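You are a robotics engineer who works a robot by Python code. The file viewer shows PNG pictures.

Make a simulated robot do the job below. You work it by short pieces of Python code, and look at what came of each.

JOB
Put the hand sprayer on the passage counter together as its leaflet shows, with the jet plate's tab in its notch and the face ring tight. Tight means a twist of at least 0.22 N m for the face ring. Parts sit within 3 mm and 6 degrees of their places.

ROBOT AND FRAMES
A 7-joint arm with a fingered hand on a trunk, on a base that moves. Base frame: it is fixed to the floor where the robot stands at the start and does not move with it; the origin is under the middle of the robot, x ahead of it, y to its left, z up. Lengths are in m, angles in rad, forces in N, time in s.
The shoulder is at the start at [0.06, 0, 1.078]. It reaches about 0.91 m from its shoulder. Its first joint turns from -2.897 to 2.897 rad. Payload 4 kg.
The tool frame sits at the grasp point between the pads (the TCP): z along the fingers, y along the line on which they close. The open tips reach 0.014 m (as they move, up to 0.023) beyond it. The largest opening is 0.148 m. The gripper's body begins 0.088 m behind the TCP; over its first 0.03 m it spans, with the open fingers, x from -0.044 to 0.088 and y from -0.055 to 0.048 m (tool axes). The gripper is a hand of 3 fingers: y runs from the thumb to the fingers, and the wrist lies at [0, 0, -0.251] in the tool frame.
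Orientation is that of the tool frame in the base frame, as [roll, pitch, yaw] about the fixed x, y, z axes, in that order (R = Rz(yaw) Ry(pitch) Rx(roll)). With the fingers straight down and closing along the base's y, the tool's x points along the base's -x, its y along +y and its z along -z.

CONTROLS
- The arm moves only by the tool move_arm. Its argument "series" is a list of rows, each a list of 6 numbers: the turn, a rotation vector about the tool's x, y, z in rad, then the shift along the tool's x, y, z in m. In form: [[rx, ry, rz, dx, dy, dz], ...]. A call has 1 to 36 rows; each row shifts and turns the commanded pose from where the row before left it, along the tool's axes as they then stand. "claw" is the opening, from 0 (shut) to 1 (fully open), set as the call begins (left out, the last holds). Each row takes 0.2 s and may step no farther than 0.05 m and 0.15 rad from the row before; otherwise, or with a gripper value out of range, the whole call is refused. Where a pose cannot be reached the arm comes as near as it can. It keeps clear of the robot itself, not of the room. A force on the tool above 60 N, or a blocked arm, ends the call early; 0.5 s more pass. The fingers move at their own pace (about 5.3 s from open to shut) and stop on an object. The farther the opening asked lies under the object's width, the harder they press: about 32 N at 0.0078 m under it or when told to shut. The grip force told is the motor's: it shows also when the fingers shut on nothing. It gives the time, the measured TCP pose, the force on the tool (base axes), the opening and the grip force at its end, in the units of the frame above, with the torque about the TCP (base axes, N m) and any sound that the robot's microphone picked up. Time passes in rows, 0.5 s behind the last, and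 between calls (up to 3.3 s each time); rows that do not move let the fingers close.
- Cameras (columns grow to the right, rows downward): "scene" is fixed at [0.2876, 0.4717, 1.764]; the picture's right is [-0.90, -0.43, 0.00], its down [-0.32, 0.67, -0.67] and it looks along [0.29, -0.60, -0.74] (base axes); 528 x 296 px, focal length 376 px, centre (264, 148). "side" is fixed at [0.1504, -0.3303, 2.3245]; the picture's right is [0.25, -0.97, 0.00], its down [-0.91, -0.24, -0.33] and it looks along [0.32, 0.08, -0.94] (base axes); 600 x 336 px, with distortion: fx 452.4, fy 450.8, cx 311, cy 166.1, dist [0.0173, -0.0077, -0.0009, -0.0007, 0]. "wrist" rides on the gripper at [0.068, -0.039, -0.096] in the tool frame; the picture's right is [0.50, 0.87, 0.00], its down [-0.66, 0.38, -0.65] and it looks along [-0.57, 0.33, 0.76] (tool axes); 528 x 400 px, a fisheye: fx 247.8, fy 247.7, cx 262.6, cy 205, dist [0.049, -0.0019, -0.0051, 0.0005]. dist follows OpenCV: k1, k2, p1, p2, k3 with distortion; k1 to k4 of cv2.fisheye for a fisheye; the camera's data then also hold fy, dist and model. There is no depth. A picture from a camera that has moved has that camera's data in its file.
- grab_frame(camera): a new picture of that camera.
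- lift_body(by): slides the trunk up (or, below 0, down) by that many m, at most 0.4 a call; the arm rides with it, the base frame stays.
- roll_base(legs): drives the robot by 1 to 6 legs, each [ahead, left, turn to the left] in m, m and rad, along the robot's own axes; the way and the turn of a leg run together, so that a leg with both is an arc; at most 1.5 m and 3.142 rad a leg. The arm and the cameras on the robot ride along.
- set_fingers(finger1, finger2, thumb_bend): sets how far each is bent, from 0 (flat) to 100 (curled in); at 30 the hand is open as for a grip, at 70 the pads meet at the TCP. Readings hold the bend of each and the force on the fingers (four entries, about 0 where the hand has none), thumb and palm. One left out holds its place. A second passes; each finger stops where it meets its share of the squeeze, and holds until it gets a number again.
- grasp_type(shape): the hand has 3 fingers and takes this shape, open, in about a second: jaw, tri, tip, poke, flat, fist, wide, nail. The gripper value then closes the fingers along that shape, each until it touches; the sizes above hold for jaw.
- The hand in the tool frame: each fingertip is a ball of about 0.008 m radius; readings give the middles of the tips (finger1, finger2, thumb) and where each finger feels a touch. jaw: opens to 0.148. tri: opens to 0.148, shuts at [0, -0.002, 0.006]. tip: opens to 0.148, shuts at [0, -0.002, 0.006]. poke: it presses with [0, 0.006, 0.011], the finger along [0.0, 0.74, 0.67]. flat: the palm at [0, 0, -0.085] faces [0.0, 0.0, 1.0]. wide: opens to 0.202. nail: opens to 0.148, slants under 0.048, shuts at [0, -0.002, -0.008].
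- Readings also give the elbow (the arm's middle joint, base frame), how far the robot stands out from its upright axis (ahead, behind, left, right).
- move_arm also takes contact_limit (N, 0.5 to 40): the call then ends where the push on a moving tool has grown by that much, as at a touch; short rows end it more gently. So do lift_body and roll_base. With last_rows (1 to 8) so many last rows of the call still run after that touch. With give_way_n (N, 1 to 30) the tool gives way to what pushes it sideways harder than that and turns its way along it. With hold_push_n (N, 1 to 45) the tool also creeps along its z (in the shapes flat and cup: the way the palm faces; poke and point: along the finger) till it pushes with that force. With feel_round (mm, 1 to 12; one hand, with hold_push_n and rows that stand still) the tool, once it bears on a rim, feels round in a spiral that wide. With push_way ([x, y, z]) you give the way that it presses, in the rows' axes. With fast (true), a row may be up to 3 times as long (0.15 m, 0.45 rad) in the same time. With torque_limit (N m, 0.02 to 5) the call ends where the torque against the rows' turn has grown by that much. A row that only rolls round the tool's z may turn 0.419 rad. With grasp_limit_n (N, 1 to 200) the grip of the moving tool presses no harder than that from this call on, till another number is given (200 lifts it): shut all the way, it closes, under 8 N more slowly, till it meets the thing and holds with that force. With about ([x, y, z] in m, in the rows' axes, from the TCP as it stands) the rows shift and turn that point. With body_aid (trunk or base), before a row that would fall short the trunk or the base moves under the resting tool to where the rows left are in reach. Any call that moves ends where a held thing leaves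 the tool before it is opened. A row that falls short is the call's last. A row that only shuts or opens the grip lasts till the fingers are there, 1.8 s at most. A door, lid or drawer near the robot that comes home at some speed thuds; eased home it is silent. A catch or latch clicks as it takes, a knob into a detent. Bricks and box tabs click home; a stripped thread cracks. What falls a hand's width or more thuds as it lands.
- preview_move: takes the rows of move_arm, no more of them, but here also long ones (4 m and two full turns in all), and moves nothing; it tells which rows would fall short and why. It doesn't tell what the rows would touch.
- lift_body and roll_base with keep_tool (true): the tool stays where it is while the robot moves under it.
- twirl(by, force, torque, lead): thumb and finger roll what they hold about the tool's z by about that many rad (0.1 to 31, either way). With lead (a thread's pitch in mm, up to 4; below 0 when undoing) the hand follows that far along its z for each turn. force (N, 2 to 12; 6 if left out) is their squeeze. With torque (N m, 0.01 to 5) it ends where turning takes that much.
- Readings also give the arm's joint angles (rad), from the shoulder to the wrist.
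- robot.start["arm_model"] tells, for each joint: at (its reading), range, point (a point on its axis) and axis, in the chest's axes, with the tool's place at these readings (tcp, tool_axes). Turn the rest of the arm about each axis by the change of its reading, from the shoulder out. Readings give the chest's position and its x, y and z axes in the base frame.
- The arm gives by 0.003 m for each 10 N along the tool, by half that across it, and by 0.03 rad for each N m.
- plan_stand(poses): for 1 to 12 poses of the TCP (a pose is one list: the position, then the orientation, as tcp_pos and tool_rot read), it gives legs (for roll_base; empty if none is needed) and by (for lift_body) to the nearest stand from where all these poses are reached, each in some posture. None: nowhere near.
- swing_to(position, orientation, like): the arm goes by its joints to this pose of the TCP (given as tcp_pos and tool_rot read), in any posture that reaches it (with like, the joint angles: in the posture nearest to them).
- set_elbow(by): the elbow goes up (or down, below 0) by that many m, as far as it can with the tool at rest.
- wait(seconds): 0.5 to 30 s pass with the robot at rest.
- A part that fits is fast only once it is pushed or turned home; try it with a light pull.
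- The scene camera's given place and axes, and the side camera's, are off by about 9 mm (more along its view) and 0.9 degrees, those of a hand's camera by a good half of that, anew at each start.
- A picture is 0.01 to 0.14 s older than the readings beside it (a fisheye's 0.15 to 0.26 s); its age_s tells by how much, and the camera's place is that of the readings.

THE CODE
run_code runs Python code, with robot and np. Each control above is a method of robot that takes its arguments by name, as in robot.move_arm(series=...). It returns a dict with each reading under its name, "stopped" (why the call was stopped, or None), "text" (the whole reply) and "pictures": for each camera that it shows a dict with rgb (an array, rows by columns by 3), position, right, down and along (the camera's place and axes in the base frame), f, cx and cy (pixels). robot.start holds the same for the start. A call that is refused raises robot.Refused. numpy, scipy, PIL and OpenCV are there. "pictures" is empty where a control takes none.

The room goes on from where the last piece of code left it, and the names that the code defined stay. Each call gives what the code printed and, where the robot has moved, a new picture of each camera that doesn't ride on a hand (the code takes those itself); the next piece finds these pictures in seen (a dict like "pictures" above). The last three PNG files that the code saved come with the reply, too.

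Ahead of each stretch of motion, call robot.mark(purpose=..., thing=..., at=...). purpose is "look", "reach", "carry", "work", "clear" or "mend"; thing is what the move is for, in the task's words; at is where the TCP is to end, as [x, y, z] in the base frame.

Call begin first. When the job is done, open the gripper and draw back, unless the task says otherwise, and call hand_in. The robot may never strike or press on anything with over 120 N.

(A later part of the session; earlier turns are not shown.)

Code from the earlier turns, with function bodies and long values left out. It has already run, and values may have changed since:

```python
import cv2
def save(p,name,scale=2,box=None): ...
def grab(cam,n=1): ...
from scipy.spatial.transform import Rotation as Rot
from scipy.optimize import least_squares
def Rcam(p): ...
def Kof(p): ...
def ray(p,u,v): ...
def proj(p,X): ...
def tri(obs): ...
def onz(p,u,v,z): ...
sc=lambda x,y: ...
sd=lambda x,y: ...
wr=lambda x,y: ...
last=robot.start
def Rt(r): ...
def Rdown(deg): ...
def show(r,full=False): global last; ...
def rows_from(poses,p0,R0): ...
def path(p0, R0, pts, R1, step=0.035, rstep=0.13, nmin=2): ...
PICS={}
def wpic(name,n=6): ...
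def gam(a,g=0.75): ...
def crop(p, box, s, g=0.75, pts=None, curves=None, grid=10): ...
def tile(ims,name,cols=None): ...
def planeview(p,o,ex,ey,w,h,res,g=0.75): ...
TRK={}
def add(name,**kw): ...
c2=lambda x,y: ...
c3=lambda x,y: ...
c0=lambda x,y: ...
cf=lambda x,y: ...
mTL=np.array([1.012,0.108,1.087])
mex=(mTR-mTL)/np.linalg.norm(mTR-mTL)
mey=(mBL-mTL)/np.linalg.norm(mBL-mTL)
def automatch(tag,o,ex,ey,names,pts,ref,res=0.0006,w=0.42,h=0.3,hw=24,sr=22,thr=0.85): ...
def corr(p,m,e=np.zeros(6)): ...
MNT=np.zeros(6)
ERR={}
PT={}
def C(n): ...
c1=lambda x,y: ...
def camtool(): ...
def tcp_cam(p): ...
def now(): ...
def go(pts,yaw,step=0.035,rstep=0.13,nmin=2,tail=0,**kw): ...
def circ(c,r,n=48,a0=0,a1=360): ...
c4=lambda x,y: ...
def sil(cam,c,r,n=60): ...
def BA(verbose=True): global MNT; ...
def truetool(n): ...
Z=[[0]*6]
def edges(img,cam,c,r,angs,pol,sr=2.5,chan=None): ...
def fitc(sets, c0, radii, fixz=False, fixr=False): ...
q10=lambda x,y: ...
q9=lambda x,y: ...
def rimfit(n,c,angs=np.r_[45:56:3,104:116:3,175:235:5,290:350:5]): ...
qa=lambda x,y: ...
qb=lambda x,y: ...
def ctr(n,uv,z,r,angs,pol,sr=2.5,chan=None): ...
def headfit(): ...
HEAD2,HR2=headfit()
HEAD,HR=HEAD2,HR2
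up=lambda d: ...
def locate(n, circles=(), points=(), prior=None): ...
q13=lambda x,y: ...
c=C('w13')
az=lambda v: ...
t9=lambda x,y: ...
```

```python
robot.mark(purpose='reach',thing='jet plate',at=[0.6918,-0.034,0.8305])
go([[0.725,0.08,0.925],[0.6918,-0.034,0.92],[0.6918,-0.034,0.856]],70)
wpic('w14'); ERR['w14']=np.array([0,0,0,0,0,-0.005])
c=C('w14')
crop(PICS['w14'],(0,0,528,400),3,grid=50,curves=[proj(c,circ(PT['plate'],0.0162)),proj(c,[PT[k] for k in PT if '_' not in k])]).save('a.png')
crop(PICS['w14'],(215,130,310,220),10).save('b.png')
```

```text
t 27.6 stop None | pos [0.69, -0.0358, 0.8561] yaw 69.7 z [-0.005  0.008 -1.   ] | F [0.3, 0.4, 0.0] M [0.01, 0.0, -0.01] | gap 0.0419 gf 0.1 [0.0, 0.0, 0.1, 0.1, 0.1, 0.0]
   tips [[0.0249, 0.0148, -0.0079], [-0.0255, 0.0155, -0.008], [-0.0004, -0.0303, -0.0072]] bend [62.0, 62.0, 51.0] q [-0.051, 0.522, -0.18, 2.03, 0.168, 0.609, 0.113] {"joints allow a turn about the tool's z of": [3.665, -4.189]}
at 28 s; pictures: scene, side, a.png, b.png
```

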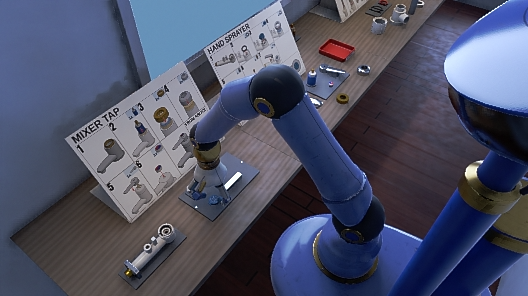

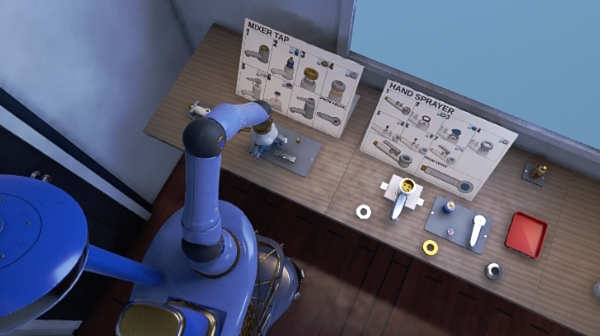

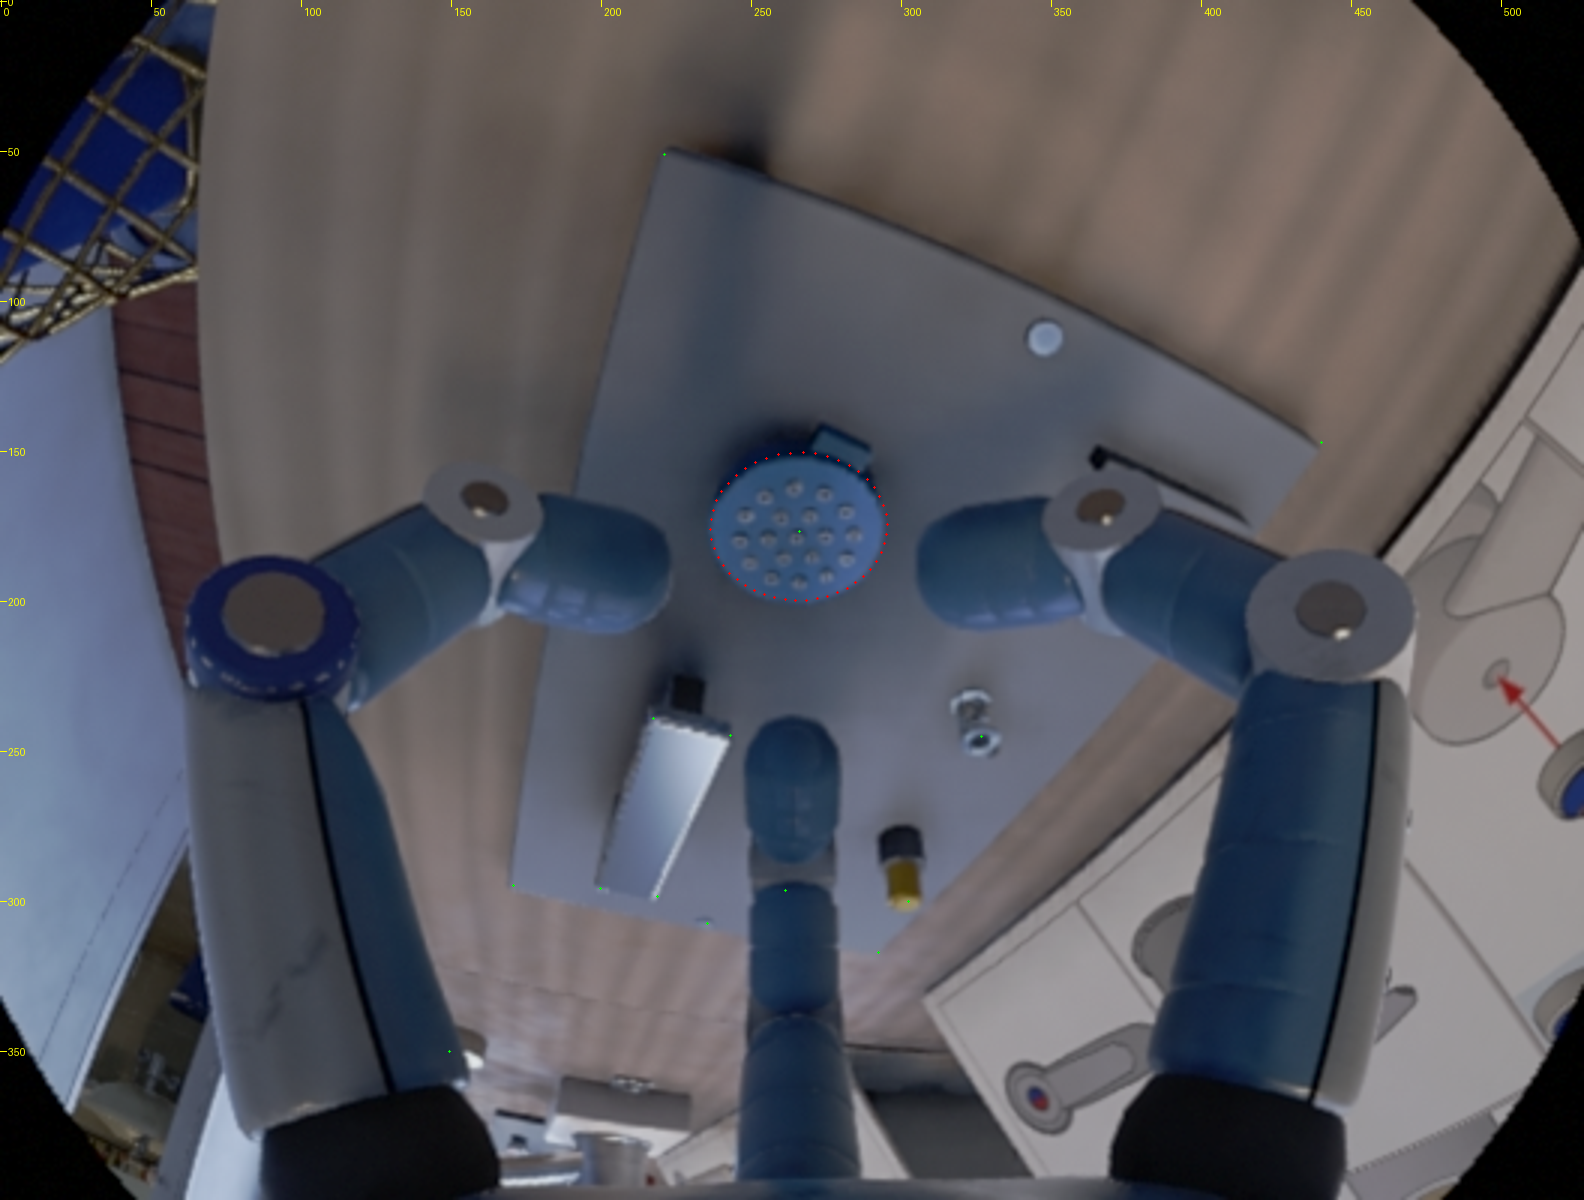

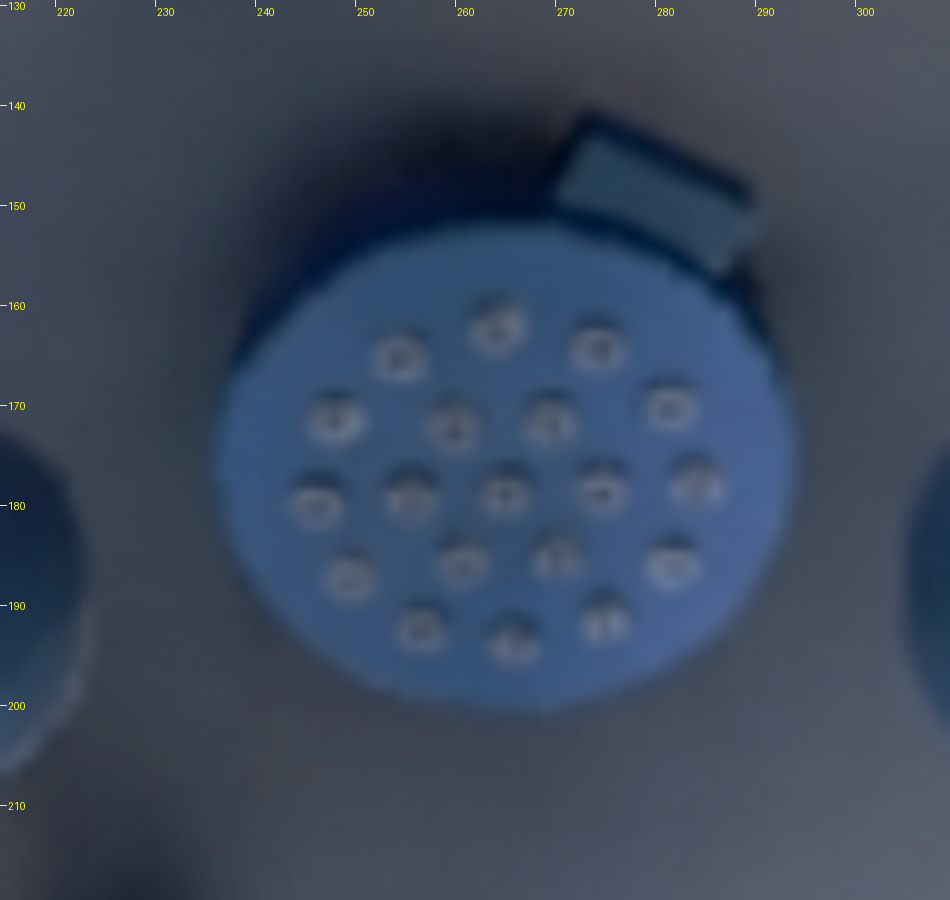

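```python
q14=lambda x,y:(215+x/10-.5,130+y/10-.5)
add('plate',w14=q14(507,495)); add('trayC',w14=c4(666,152)); add('trayD',w14=c4(1321,448)); add('trayB',w14=c4(509,887)); add('trayA',w14=c4(876,955)); add('spring',w14=c4(981,740)); add('plunger',w14=c4(905,903))
add('levA',w14=c4(597,888)); add('levB',w14=c4(655,899)); add('levC',w14=c4(651,717)); add('levD',w14=c4(731,737)); add('screwL',w14=c4(1045,338),w9=c4(769.5,414))
automatch('m1',mTL,mex,mey,['w1','w14'],[(645,380),(545,380)],'w1')
automatch('m2',mTL,mex,mey,['w2','w4','w14'],[(270,412),(270,440)],'w2',hw=22)
BA()
p,R=truetool('w14'); print('\ntrue tcp',p,'plate in tool',R.T@(PT['plate']-p))
for z in (0.833,0.834,0.835): ctr('w14',TRK['plate']['w14'],z,0.016,np.r_[0:360:8],-1,chan=[-1,0,1],sr=3.5)
```

```text
m1 645 380 ['w1', 'w14']; m2 270 440 ['w2', 'w4', 'w14']; 
mount [-0.0006 -0.0011  0.0019  0.0057  0.0066  0.0049] sd [0.0003 0.0003 0.0004 0.0011 0.0016 0.0018]
w0 [ 0.0001 -0.0004 -0.      0.      0.      0.0006] 29 rms 0.11 worst trayB 0.52
w1 [ 0.0001  0.0002 -0.0001 -0.0002  0.0009 -0.0015] 32 rms 0.17 worst trayB 0.49
w10 [ 0.0001 -0.0008 -0.0001  0.0013  0.0026  0.0052] 19 rms 0.17 worst plate 0.87
w11 [ 0.0005  0.0009  0.0003  0.0017 -0.     -0.0012] 17 rms 0.15 worst plate 0.47
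w14 [-0.0004  0.     -0.0005  0.0003 -0.0009  0.0012] 14 rms 0.22 worst levD 0.57
w2 [-0.0005 -0.0004  0.0001  0.0015  0.0014 -0.0016] 40 rms 0.20 worst levD 1.25
w3 [-0.0011  0.0008  0.0004 -0.0027  0.0023  0.0044] 24 rms 0.29 worst levA 1.63
w4 [ 0.0008  0.0001  0.0005 -0.0006 -0.0032 -0.0125] 15 rms 0.19 worst trayB 0.52
w9 [ 0.0004 -0.0004 -0.0005 -0.0005 -0.0024  0.0026] 23 rms 0.15 worst trayD 0.58
oring [ 0.7124 -0.1746  0.8291]; screwR [ 0.6892 -0.2034  0.829 ]; plate [ 0.6919 -0.0343  0.8361]; plunger [ 0.741  -0.1388  0.8501]; trayB [ 0.6203 -0.1975  0.8267]; trayC [0.6606 0.027  0.8264]; ring [ 0.5513 -0.419   0.8318]; levA [ 0.6565 -0.1453  0.8502]; levB [ 0.6722 -0.1481  0.8497]; levC [ 0.6691 -0.0725  0.8498]; levD [ 0.685  -0.0754  0.8498]; spring [ 0.7424 -0.0789  0.8402]; trayA [ 0.7563 -0.2215  0.8278]; trayD [0.7966 0.0034 0.8275]; postA [0.7409 0.166  0.8881]; postB [0.7502 0.1647 0.8887]; postC [0.7426 0.1756 0.8896]; postD [0.7515 0.174  0.8886]; boss [0.7505 0.1928 0.8771]; screwL [0.7274 0.0087 0.8281]; 
true tcp [ 0.691  -0.036   0.8541] plate in tool [0.0018 0.0003 0.018 ]
ctr w14 [ 0.6921 -0.0359  0.833 ] [0.0163] 0.00014 45
ctr w14 [ 0.6919 -0.0353  0.834 ] [0.0161] 0.00014 45
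ctr w14 [ 0.6918 -0.0346  0.835 ] [0.016] 0.00014 45
at 28 s; pictures: none, as the robot has not moved
```

```python
def shift(d,dyaw=0,fr=None,tail=0,**kw):
    # move by d (base axes) and dyaw (deg), with no change of tilt; the sideways part comes first
    p0,R0=now(); d=np.array(d,float)
    R1=Rot.from_euler('z',dyaw,degrees=True).as_matrix()@R0
    ps=path(p0,R0,[p0+d*[1,1,0.3],p0+d],R1,step=kw.pop('step',0.012),nmin=kw.pop('nmin',2))
    r=robot.move_arm(series=rows_from(ps,p0,R0)+Z*tail,**kw); show(r); return r
shift(np.array([0.6919,-0.0344,0.8300])-truetool('w14')[0])
wpic('w15'); ERR['w15']=ERR['w14']
locate('w15',[(np.array([0.6919,-0.0344,0.835]),0.016,np.r_[110:150:6,180:260:6,300:350:6],0)])
print(truetool('w15')[0])
crop(PICS['w15'],(170,130,360,330),5,grid=20,curves=[proj(camtool(),circ([0,0,-0.005],0.016))]).save('a.png')
```

```text
t 28.8 stop None | pos [0.6908, -0.0343, 0.8312] yaw 69.6 z [-0.002  0.007 -1.   ] | F [0.1, 0.4, -0.8] M [0.02, -0.01, 0.01] | gap 0.0419 gf 0.0 [0.1, 0.0, 0.0, 0.0, 0.1, 0.1]
   tips [[0.0249, 0.0148, -0.0079], [-0.0255, 0.0155, -0.008], [-0.0004, -0.0303, -0.0072]] bend [62.0, 62.0, 51.0] q [-0.042, 0.578, -0.162, 2.033, 0.183, 0.55, 0.106] {"joints allow a turn about the tool's z of": [3.665, -4.189]}
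w15 err [-0.0001  0.0008 -0.001   0.0021  0.0003  0.0001] rms 0.58 [30]
[ 0.6914 -0.033   0.8303]
at 29 s; pictures: scene, side, a.png
```

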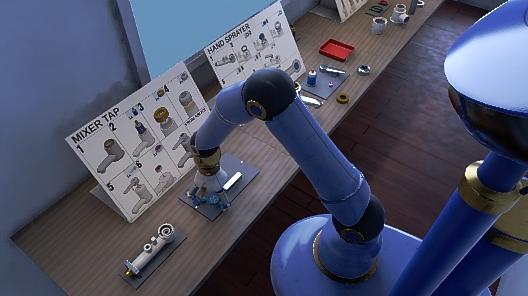

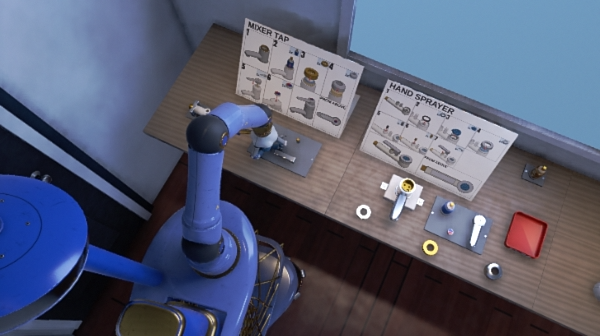

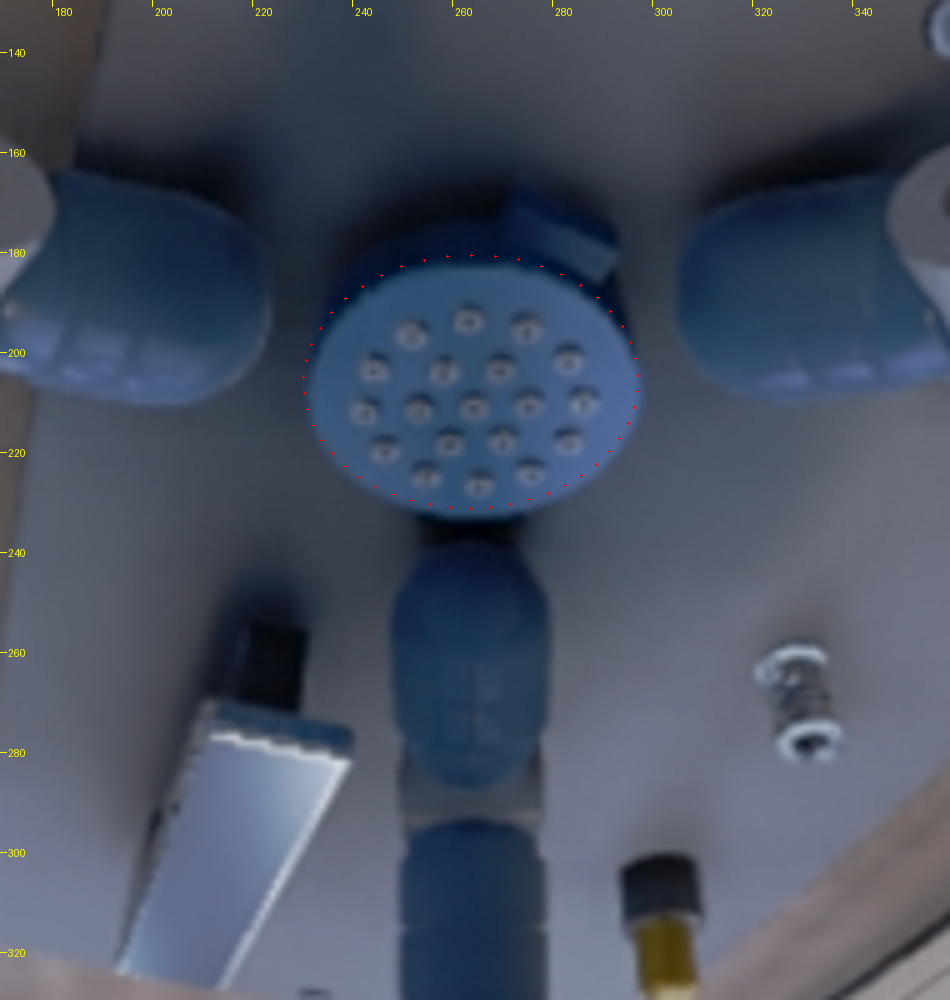

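```python
show(robot.move_arm(series=Z*3,claw=0,grasp_limit_n=8)); wpic('w16')
if last['finger_force']>3 and last['finger_gap']>0.02:
    robot.mark(purpose='carry',thing='jet plate to the sprayer head, tab in the notch',at=[0.7393,0.131,0.877])
    show(robot.move_arm(series=[up(0.008)]*4)); wpic('w17')
tile([crop(PICS[k],(200,150,330,270),6,grid=20,curves=[proj(camtool(),circ([0,0,-0.005],0.016))]) for k in ('w16','w17') if k in PICS],'a.png')
```

```text
t 30.4 stop None | pos [0.6912, -0.0346, 0.832] yaw 69.6 z [-0.002  0.007 -1.   ] | F [0.6, 0.6, 2.6] M [-0.02, 0.02, 0.02] | gap 0.0261 gf 7.4 [5.8, 6.3, 0.1, 0.0, 6.4, 0.0]
   tips [[0.018, 0.0101, -0.0078], [-0.0171, 0.01, -0.0077], [-0.0005, -0.0221, -0.0079]] bend [69.0, 69.0, 55.0] q [-0.042, 0.576, -0.164, 2.032, 0.183, 0.552, 0.108] {'mean force': [-0.06, -0.03, 1.53], 'touch': [[0.0137, 0.0061, -0.0012], [-0.0148, 0.0062, -0.002], [-0.0005, -0.017, -0.0022]], "joints allow a turn about the tool's z of": [3.665, -4.189]}
t 31.7 stop None | pos [0.69, -0.0343, 0.8635] yaw 69.6 z [-0.002  0.007 -1.   ] | F [0.6, 1.8, -0.7] M [0.01, 0.02, -0.01] | gap 0.0252 gf 7.6 [5.9, 6.4, 0.1, 0.0, 6.9, 0.1]
   tips [[0.0177, 0.0096, -0.008], [-0.0171, 0.01, -0.0077], [-0.0005, -0.0221, -0.0079]] bend [69.0, 69.0, 55.0] q [-0.059, 0.501, -0.183, 2.028, 0.161, 0.628, 0.127] {'touch': [[0.0147, 0.005, -0.0008], [-0.0142, 0.0063, -0.0017], [-0.0007, -0.0169, -0.0014]], "joints allow a turn about the tool's z of": [3.665, -4.189]}
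at 32 s; pictures: scene, side, a.png
```

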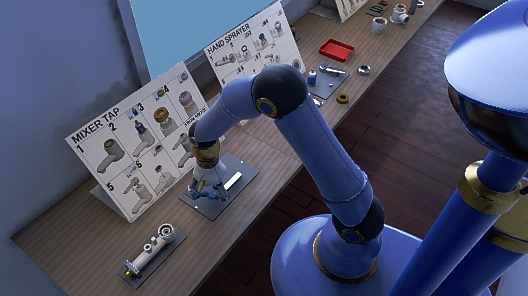

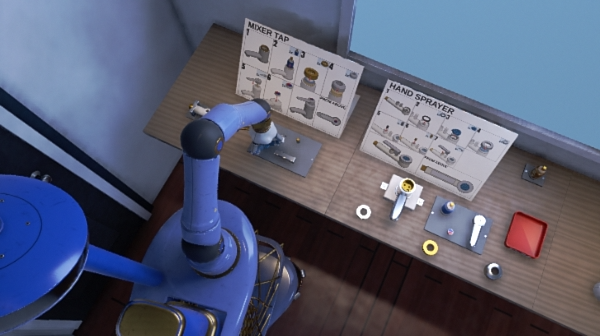

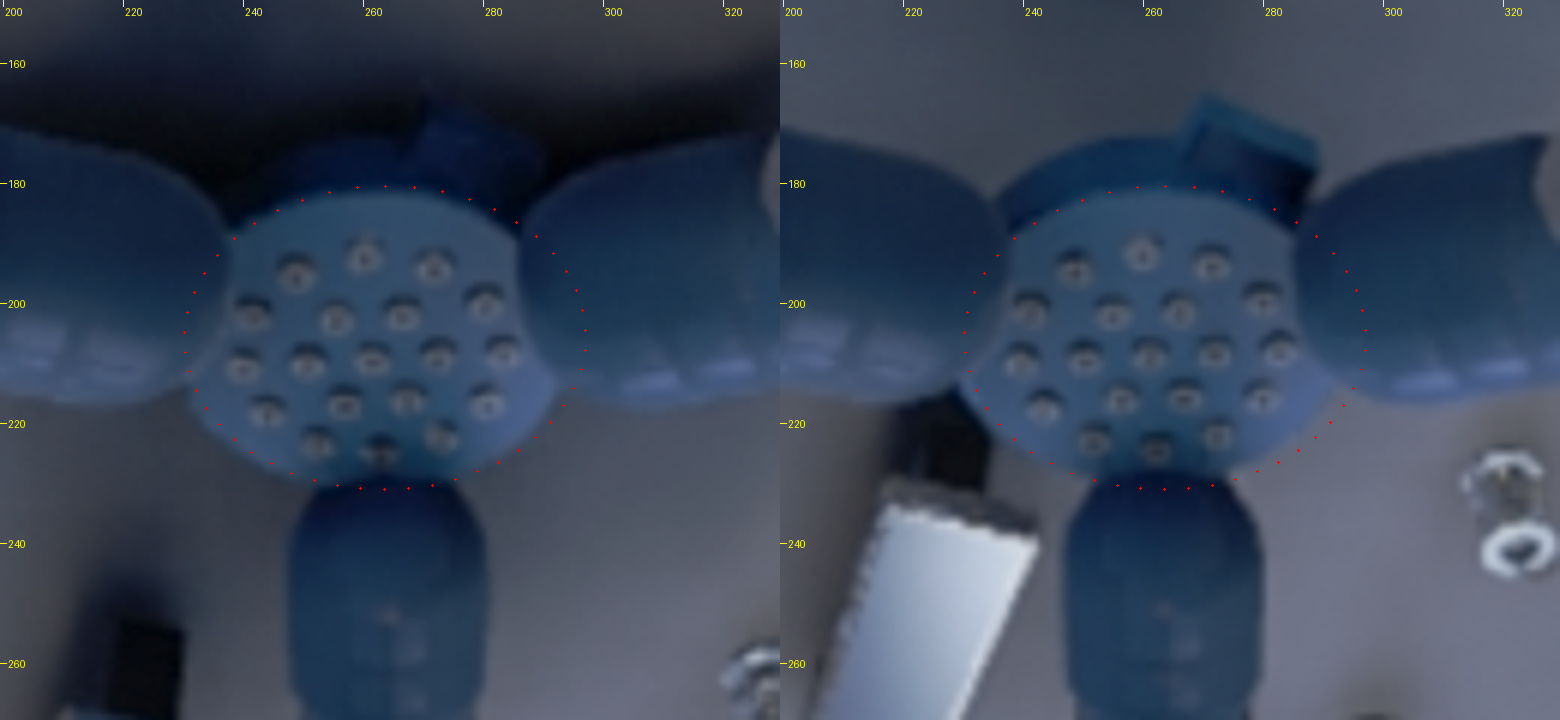

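```python
def pattern(r1,r2,sgn):
    return np.array([[0,0,0]]+[[r1*np.cos(a),sgn*r1*np.sin(a),0] for a in np.radians(np.arange(0,360,60))]+[[r2*np.cos(a),sgn*r2*np.sin(a),0] for a in np.radians(np.arange(0,360,30))])
# order: from the tab, clockwise in the picture
u14=np.array([q14(*a) for a in [(507,495),(551,423),(602,493),(556,558),(464,563),(412,499),(455,427),(598,349),(671,409),(698,486),(671,565),(604,622),(513,643),(422,629),(351,579),(316,504),(336,421),(400,358),(499,329)]])
q17=lambda x,y:(200+(x-780)/6-.5,150+y/6-.5)
u17=np.array([q17(*a) for a in [(1150,357),(1180,311),(1216,354),(1185,398),(1122,400),(1085,359),(1113,314),(1212,263),(1263,300),(1280,351),(1263,398),(1218,435),(1157,449),(1095,441),(1044,408),(1021,361),(1031,311),(1076,269),(1142,253)]])
c=C('w14'); s=least_squares(lambda x:(proj(c,Rot.from_euler('z',x[2]).apply(pattern(x[3],x[4],-1))+[x[0],x[1],0.8361])-u14).ravel(),[0.692,-0.034,1.25,0.005,0.01],x_scale=0.001)
print(s.x,np.degrees(s.x[2]),np.sqrt((s.fun**2).mean())); r1,r2=s.x[3:]
for uv in [(592,132),(757,209)]:
    v=onz(c,*q14(*uv),0.831)-PT['plate']; print('tab',az(v),np.linalg.norm(v[:2]))
ct=camtool()
def platefit(u):
    s=least_squares(lambda x:(proj(ct,Rot.from_rotvec(x[3:]).apply(pattern(r1,r2,1))+x[:3])-u).ravel(),[0,0,-0.005,0,0,0],x_scale=0.001)
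    print('in hand',s.x[:3],np.degrees(s.x[3:]),np.sqrt((s.fun**2).mean())); return s.x
PH=platefit(u17)
```

```text
[ 0.6918 -0.0347  1.2653  0.0052  0.0104] 72.4956680084955 0.08841790553194265
tab 87.17354087704891 0.01958060283505783
tab 57.78383730741994 0.019698877888187083
in hand [-0.001  -0.0008 -0.005 ] [-0.4999 -0.5329 -2.9588] 0.10400583886886937
at 32 s; pictures: none, as the robot has not moved
```

```python
tgt=HEAD+[0,0,0.012]-Rdown(77)@np.array([PH[0],PH[1],0])
go([[0.695,-0.02,0.93],[tgt[0],tgt[1],0.95],tgt],77.2,tail=1)
wpic('w18'); ERR['w18']=np.array([0,0,0,0,0,0.0])
c=C('w18')
crop(PICS['w18'],(0,0,528,400),3,grid=50,curves=[proj(c,circ(HEAD,0.02)),proj(c,[PT[k] for k in PT if '_' not in k])]).save('a.png')
crop(PICS['w18'],(215,50,365,240),6,g=0.6).save('b.png')
```

```text
t 34.0 stop None | pos [0.739, 0.132, 0.8889] yaw 77.1 z [ 0.004 -0.001 -1.   ] | F [0.3, -0.2, -0.3] M [-0.02, -0.01, 0.0] | gap 0.0253 gf 8.0 [5.4, 6.5, 0.0, 0.1, 8.4, 0.0]
   tips [[0.0177, 0.0096, -0.008], [-0.0163, 0.009, -0.0083], [0.0, -0.023, -0.0086]] bend [69.0, 69.0, 55.0] q [-0.37, 0.585, -0.119, 1.759, 0.087, 0.801, 0.44] {'touch': [[0.0143, 0.0051, -0.0015], [-0.0132, 0.0055, -0.0012], [-0.0006, -0.0182, -0.0008]], "joints allow a turn about the tool's z of": [3.316, -4.363]}
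at 34 s; pictures: scene, side, a.png, b.png
```

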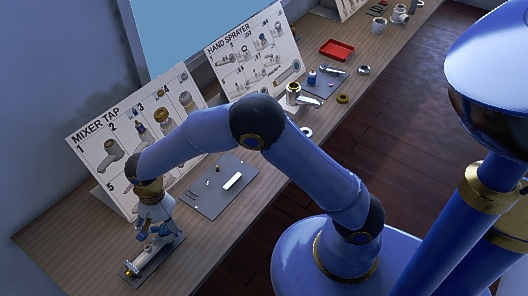

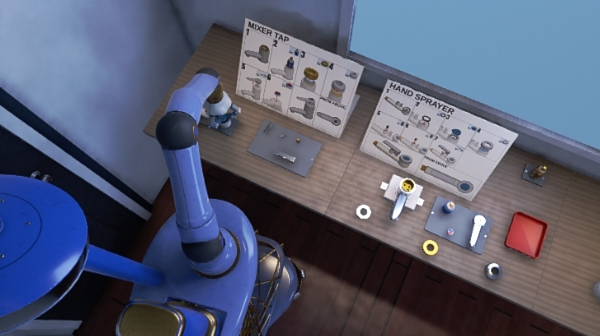

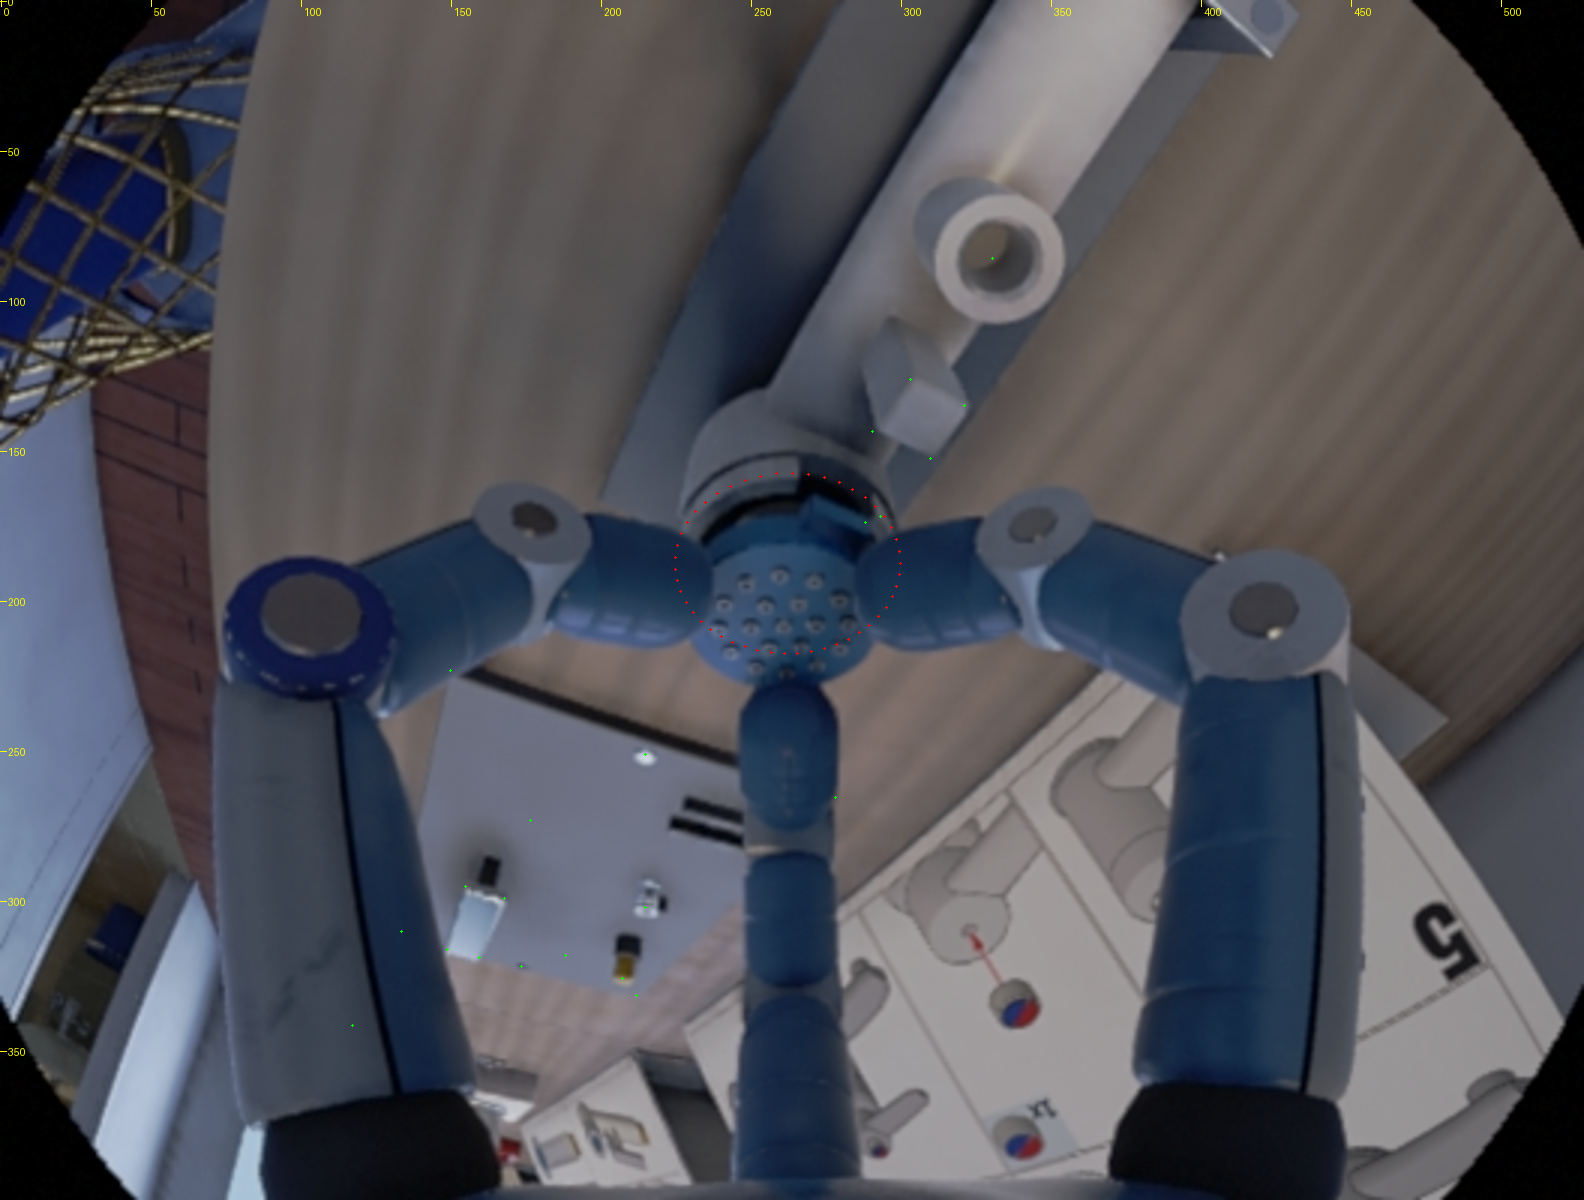

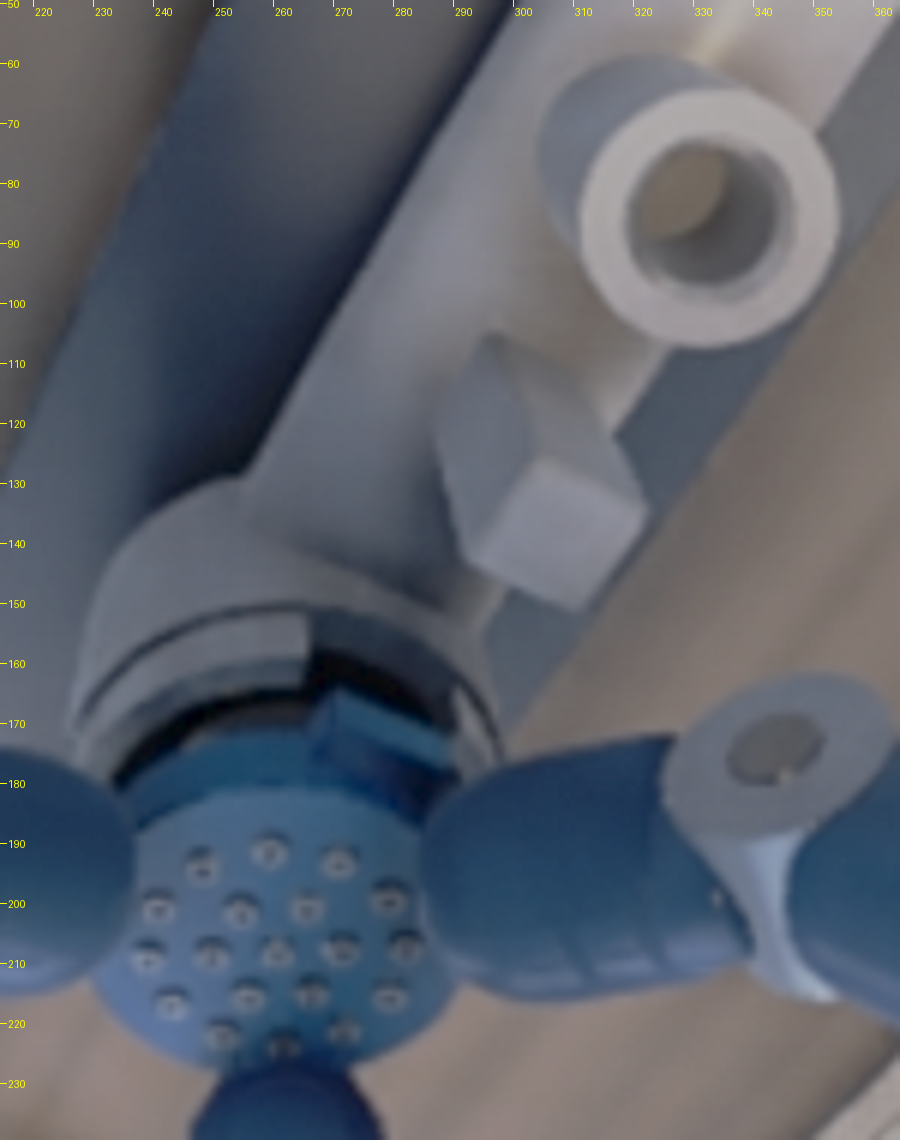

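```python
q18=lambda x,y:(215+x/6-.5,50+y/6-.5)
add('boss',w18=ctr('w18',q18(710,217),0.883,0.009,np.r_[0:360:10],-1),w13=ctr('w13',proj(C('w13'),[0.7502,0.1936,0.883])[0],0.883,0.009,np.r_[-150:90:10],-1))
add('postA',w18=q18(467,559),w13=q13(417,122)); add('postB',w18=q18(578,613),w13=q13(546,131)); add('postC',w18=q18(537,457)); add('postD',w18=q18(649,513))
add('screwL',w18=c4(645,758)); add('plunger',w18=c4(623,980)); add('notchL',w18=q18(307,659),w13=q13(363,265)); add('trayD',w13=q13(858,959))
def ctrfix(n,c,r,angs,pol,sr=2.5):
    for it in range(3):
        E=edges(PICS[n]['rgb'],C(n),c,r,angs,pol,sr); c,rr,e=fitc([(C(n),E,0)],c,[r],fixz=True,fixr=True)
    print('ctrfix',n,c,'%.5f'%e,len(E)); return proj(C(n),c)[0]
add('head',w13=ctrfix('w13',HEAD,0.02,np.r_[110:150:6,180:355:6,385:412:6],-1),w10=ctrfix('w10',HEAD,0.02,np.r_[115:150:6,180:240:6,295:355:6,385:412:6],-1),w9=ctrfix('w9',HEAD,0.02,np.r_[200:350:6],-1),w2=proj(C('w2'),HEAD)[0])
NN=['w0','w1','w2','w3','w4','w9','w10','w11','w13','w14','w18']
automatch('m1',mTL,mex,mey,NN,[(472,310),(385,425),(490,425),(645,380),(545,380),(298,120),(322,282)],'w1')
automatch('m2',mTL,mex,mey,NN,[(270,412),(60,455),(135,295),(35,295)],'w2')
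BA()
u18=np.array([q18(*a) for a in [(277,953),(307,908),(343,950),(312,994),(249,997),(212,955),(241,911),(339,862),(389,899),(407,947),(390,996),(344,1032),(284,1046),(222,1036),(171,1003),(149,957),(158,908),(203,867),(270,851)]])
ct=camtool(); PH=platefit(u18)
p,R=truetool('w18'); print('true tcp',p,'head in tool',R.T@(PT['head']-p),'tab az',az(R@Rot.from_rotvec(PH[3:]).apply([1,0,0])))
crop(PICS['w18'],(220,135,310,200),12,g=0.6,curves=[proj(C('w18'),circ(PT['head'],r,72)) for r in (0.02,0.0167)]+[proj(C('w18'),circ(PT['head']-[0,0,0.007],0.021,72))]).save('a.png')
```

```text
ctr w18 [0.7497 0.1938 0.883 ] [0.009] 0.00005 36
ctr w13 [0.7496 0.1943 0.883 ] [0.0091] 0.00007 24
ctrfix w13 [0.7391 0.1309 0.8774] 0.00026 42
ctrfix w10 [0.7391 0.1311 0.8774] 0.00047 31
ctrfix w9 [0.7397 0.1311 0.8774] 0.00038 21
m1 472 310 ['w0', 'w1', 'w2', 'w3', 'w9', 'w13', 'w18']; m1 385 425 ['w0', 'w1', 'w3', 'w9', 'w10', 'w11', 'w13', 'w18']; m1 490 425 ['w0', 'w1', 'w3', 'w4', 'w9', 'w10', 'w11', 'w13', 'w14']; m1 645 380 ['w0', 'w1', 'w2', 'w10', 'w11', 'w13', 'w14']; m1 545 380 ['w0', 'w1', 'w2', 'w4', 'w9', 'w10', 'w11', 'w13']; m1 298 120 ['w0', 'w1', 'w2', 'w9', 'w10', 'w13']; m1 322 282 ['w0', 'w1', 'w4', 'w18']; m2 60 455 ['w1', 'w2', 'w9', 'w10']; m2 135 295 ['w0', 'w2', 'w9', 'w10', 'w11']; m2 35 295 ['w2', 'w10', 'w13']; 
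mount [-0.0007 -0.001   0.0019  0.0064  0.0065  0.005 ] sd [0.0003 0.0003 0.0004 0.001  0.0015 0.0016]
w0 [ 0.0002 -0.0004  0.      0.0001 -0.0002  0.0008] 29 rms 0.11 worst trayB 0.52
w1 [ 0.0002  0.0002 -0.0001 -0.0002  0.0008 -0.0013] 32 rms 0.18 worst trayB 0.49
w10 [ 0.0005 -0.0005 -0.0003  0.0003  0.0044  0.0047] 21 rms 0.19 worst plate 0.92
w11 [ 0.0008  0.0012 -0.0001  0.0003  0.001  -0.0017] 18 rms 0.16 worst plate 0.55
w13 [-0.0002 -0.0005  0.0006  0.0035 -0.0039 -0.0019] 13 rms 0.48 worst m1_298_120 1.85
w14 [-0.0005  0.0001 -0.0006 -0.0005 -0.0011  0.0013] 15 rms 0.24 worst plate 0.63
w18 [-0.0004 -0.0001 -0.      0.0011 -0.0005 -0.0006] 11 rms 0.19 worst postA 0.48
w2 [-0.0003 -0.0004  0.0002  0.0008  0.0018 -0.0014] 42 rms 0.21 worst levD 1.24
w3 [-0.0011  0.0008  0.0004 -0.0033  0.0029  0.0048] 24 rms 0.30 worst levA 1.63
w4 [ 0.0007  0.0001  0.0005 -0.0006 -0.0035 -0.0121] 15 rms 0.18 worst trayB 0.48
w9 [ 0.0001 -0.0005 -0.0005 -0.0007 -0.0018  0.0041] 24 rms 0.17 worst trayD 0.62
oring [ 0.7123 -0.1746  0.829 ]; screwR [ 0.6891 -0.2035  0.8289]; plate [ 0.6918 -0.0343  0.836 ]; plunger [ 0.7408 -0.1387  0.8501]; trayB [ 0.6202 -0.1976  0.8266]; trayC [0.6604 0.027  0.8262]; ring [ 0.5512 -0.419   0.832 ]; levA [ 0.6564 -0.1454  0.8502]; levB [ 0.6721 -0.1482  0.8496]; levC [ 0.669  -0.0726  0.8497]; levD [ 0.6848 -0.0754  0.8498]; spring [ 0.7423 -0.079   0.8402]; trayA [ 0.7562 -0.2215  0.8278]; trayD [0.7965 0.0034 0.8274]; postA [0.7412 0.1663 0.8879]; postB [0.7504 0.1647 0.8879]; postC [0.7428 0.1755 0.8886]; postD [0.7517 0.1743 0.8887]; boss [0.7505 0.1934 0.8793]; screwL [0.7269 0.0091 0.8292]; notchL [0.7351 0.1494 0.8766]; head [0.7392 0.131  0.8774]; in hand [-0.0012 -0.001  -0.0045] [-0.4438  0.2167 -2.775 ] 0.11405426120343135
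true tcp [0.739  0.1327 0.8885] head in tool [-0.0015  0.0006  0.0111] tab az 79.89329446066455
at 34 s; pictures: a.png
```

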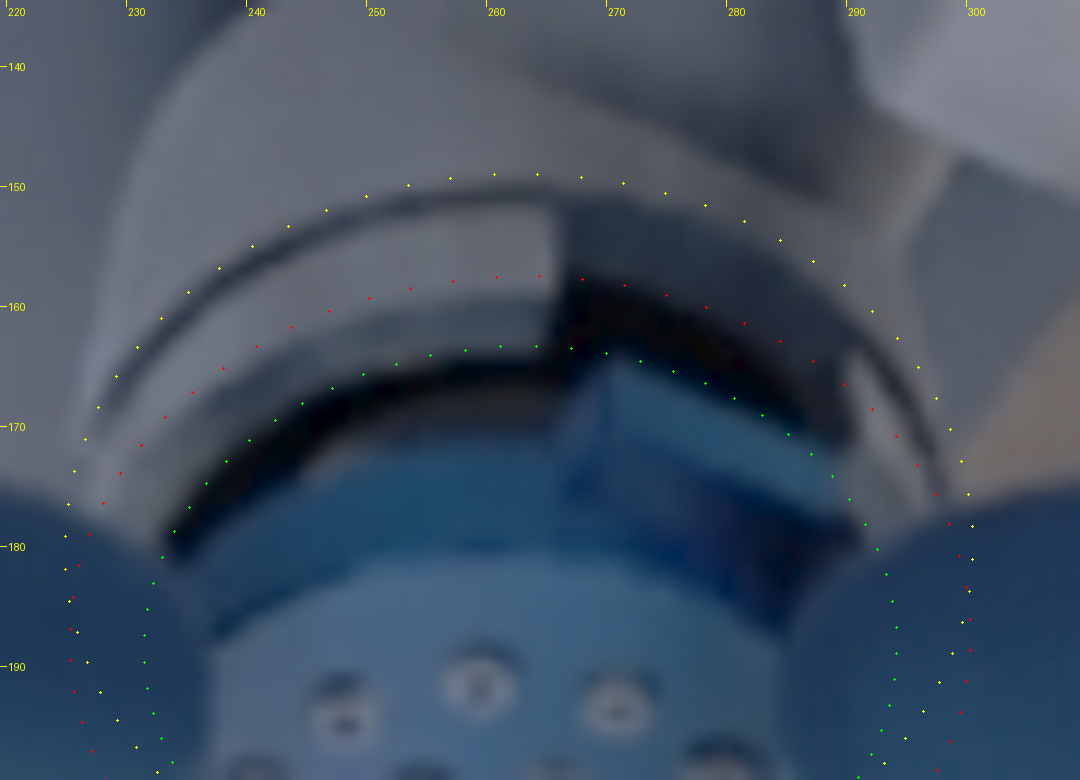

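```python
HEAD=np.array([0.7392,0.1306,0.8772])
show(robot.move_arm(series=[[0,0,0,-0.0005,0.0012,0.002],[0,0,0,-0.0003,0.0006,0.003]]))
wpic('w19'); ERR['w19']=ERR['w18']
def track(n,ref,names,hw=7,sr=8,thr=0.8):
    # follow known points from a nearby picture by patch matching
    out=[]
    A=np.asarray(PICS[ref]['rgb']).astype(np.float32); B=np.asarray(PICS[n]['rgb']).astype(np.float32)
    for k in names:
        u0=proj(C(ref),PT[k])[0]; u1=proj(C(n),PT[k])[0]
        s=np.linalg.norm(PT[k]-C(n)['position'])/np.linalg.norm(PT[k]-C(ref)['position'])
        g=np.arange(-hw,hw+.1,.5); T=cv2.remap(A,*[m.astype(np.float32) for m in np.meshgrid(u0[0]+g*s,u0[1]+g*s)],cv2.INTER_CUBIC)
        g=np.arange(-hw-sr,hw+sr+.1,.5); I=cv2.remap(B,*[m.astype(np.float32) for m in np.meshgrid(u1[0]+g,u1[1]+g)],cv2.INTER_CUBIC)
        m=cv2.matchTemplate(I,T,cv2.TM_CCOEFF_NORMED); j,i=np.unravel_index(m.argmax(),m.shape)
        if m[j,i]<thr or j in(0,m.shape[0]-1) or i in (0,m.shape[1]-1): continue
        dx=.5*(m[j,i-1]-m[j,i+1])/(m[j,i-1]-2*m[j,i]+m[j,i+1]); dy=.5*(m[j-1,i]-m[j+1,i])/(m[j-1,i]-2*m[j,i]+m[j+1,i])
        out.append((PT[k],u1+np.array([i+dx,j+dy])*.5-sr))
    print('tracked',len(out),'of',len(names)); return out
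seenin=lambda n:[k for k in PT if n in TRK.get(k,{}) and k not in('head','boss','notchL','plate','oring')]
locate('w19',[(PT['boss'],0.0093,np.r_[0:360:12],-1)],track('w19','w18',seenin('w18')))
p,R=truetool('w19'); print('true tcp',p,'head in tool',R.T@(HEAD-p))
crop(PICS['w19'],(220,135,310,235),10,g=0.6,curves=[proj(C('w19'),circ(HEAD,r,72)) for r in (0.0194,0.0165)]+[u18]).save('a.png')
```

```text
t 34.8 stop None | pos [0.7407, 0.1315, 0.885] yaw 77.1 z [ 0.004 -0.001 -1.   ] | F [0.5, 0.1, -0.4] M [-0.02, -0.01, 0.01] | gap 0.0253 gf 8.1 [5.2, 6.7, 0.1, 0.0, 8.5, 0.0]
   tips [[0.0177, 0.0096, -0.008], [-0.0163, 0.009, -0.0083], [0.0, -0.023, -0.0086]] bend [69.0, 69.0, 55.0] q [-0.365, 0.599, -0.119, 1.751, 0.089, 0.794, 0.435] {'touch': [[0.0146, 0.0044, -0.0012], [-0.0139, 0.0051, -0.0015], [-0.0005, -0.0183, -0.0018]], "joints allow a turn about the tool's z of": [3.316, -4.363]}
tracked 9 of 9
w19 err [-0.0006 -0.0002  0.0005  0.0011 -0.0004 -0.0019] rms 0.46 [30]
true tcp [0.7414 0.1318 0.8832] head in tool [-0.0017 -0.0019  0.006 ]
at 35 s; pictures: scene, side, a.png
```

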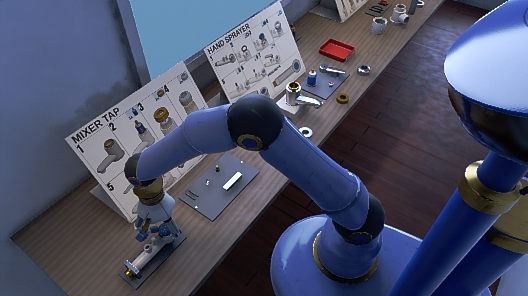

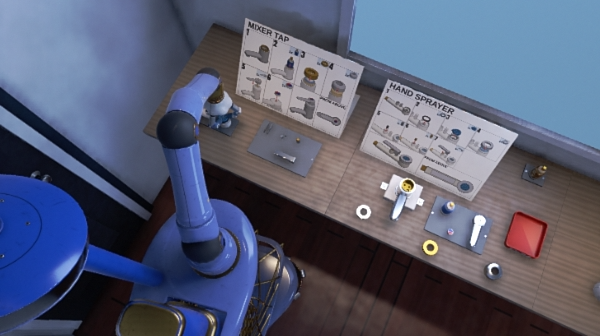

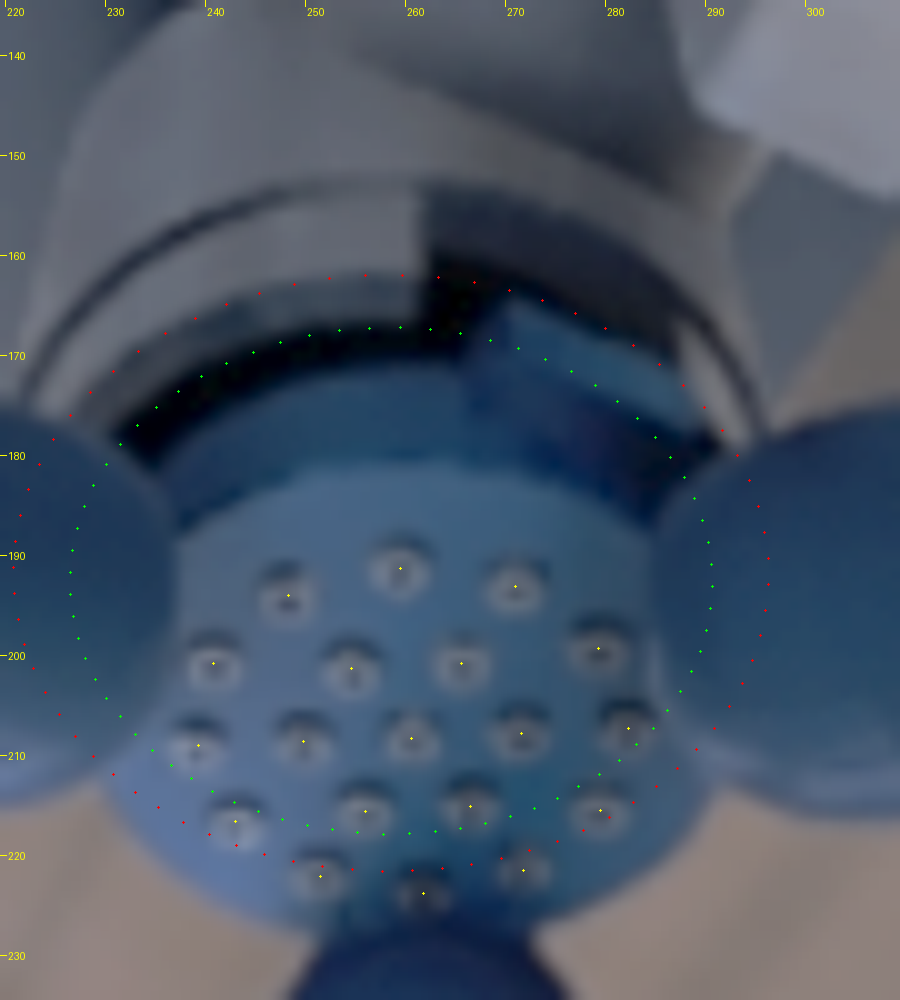

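```python
show(robot.move_arm(series=[[0,0,0,-0.0005,-0.0007,0.0],[0,0,0,0,0,0.001],[0,0,0,0,0,0.001]]+Z*4,hold_push_n=2.5))
wpic('w20'); ERR['w20']=ERR['w19']
locate('w20',[(PT['boss'],0.0093,np.r_[0:360:12],-1)],track('w20','w18',seenin('w18')))
p,R=truetool('w20'); print('true tcp',p,'head in tool',R.T@(HEAD-p))
crop(PICS['w20'],(220,145,310,245),10,g=0.6,curves=[proj(C('w20'),circ(HEAD,r,72)) for r in (0.0194,0.0165)]+[u18]).save('a.png')
```

```text
t 36.6 stop None | pos [0.7395, 0.131, 0.8779] yaw 77.1 z [ 0.005 -0.001 -1.   ] | F [-0.4, -0.1, 3.4] M [-0.03, -0.02, 0.0] | gap 0.0248 gf 8.3 [5.9, 7.9, 0.0, 0.0, 8.8, 0.1]
   tips [[0.0178, 0.0086, -0.0071], [-0.0181, 0.0076, -0.0084], [0.0, -0.023, -0.0086]] bend [69.0, 69.0, 55.0] q [-0.365, 0.607, -0.117, 1.759, 0.091, 0.777, 0.435] {'mean force': [-0.1, 0.26, 1.53], 'touch': [[0.0137, 0.0063, -0.0009], [-0.0134, 0.0053, -0.0009], [-0.0003, -0.0187, -0.0012]], "joints allow a turn about the tool's z of": [3.316, -4.363]}
tracked 8 of 9
w20 err [-0.0015  0.0003 -0.0002  0.0001 -0.     -0.001 ] rms 0.57 [30]
true tcp [0.7406 0.1315 0.8775] head in tool [-0.0012 -0.0012  0.0003]
at 37 s; pictures: scene, side, a.png
```

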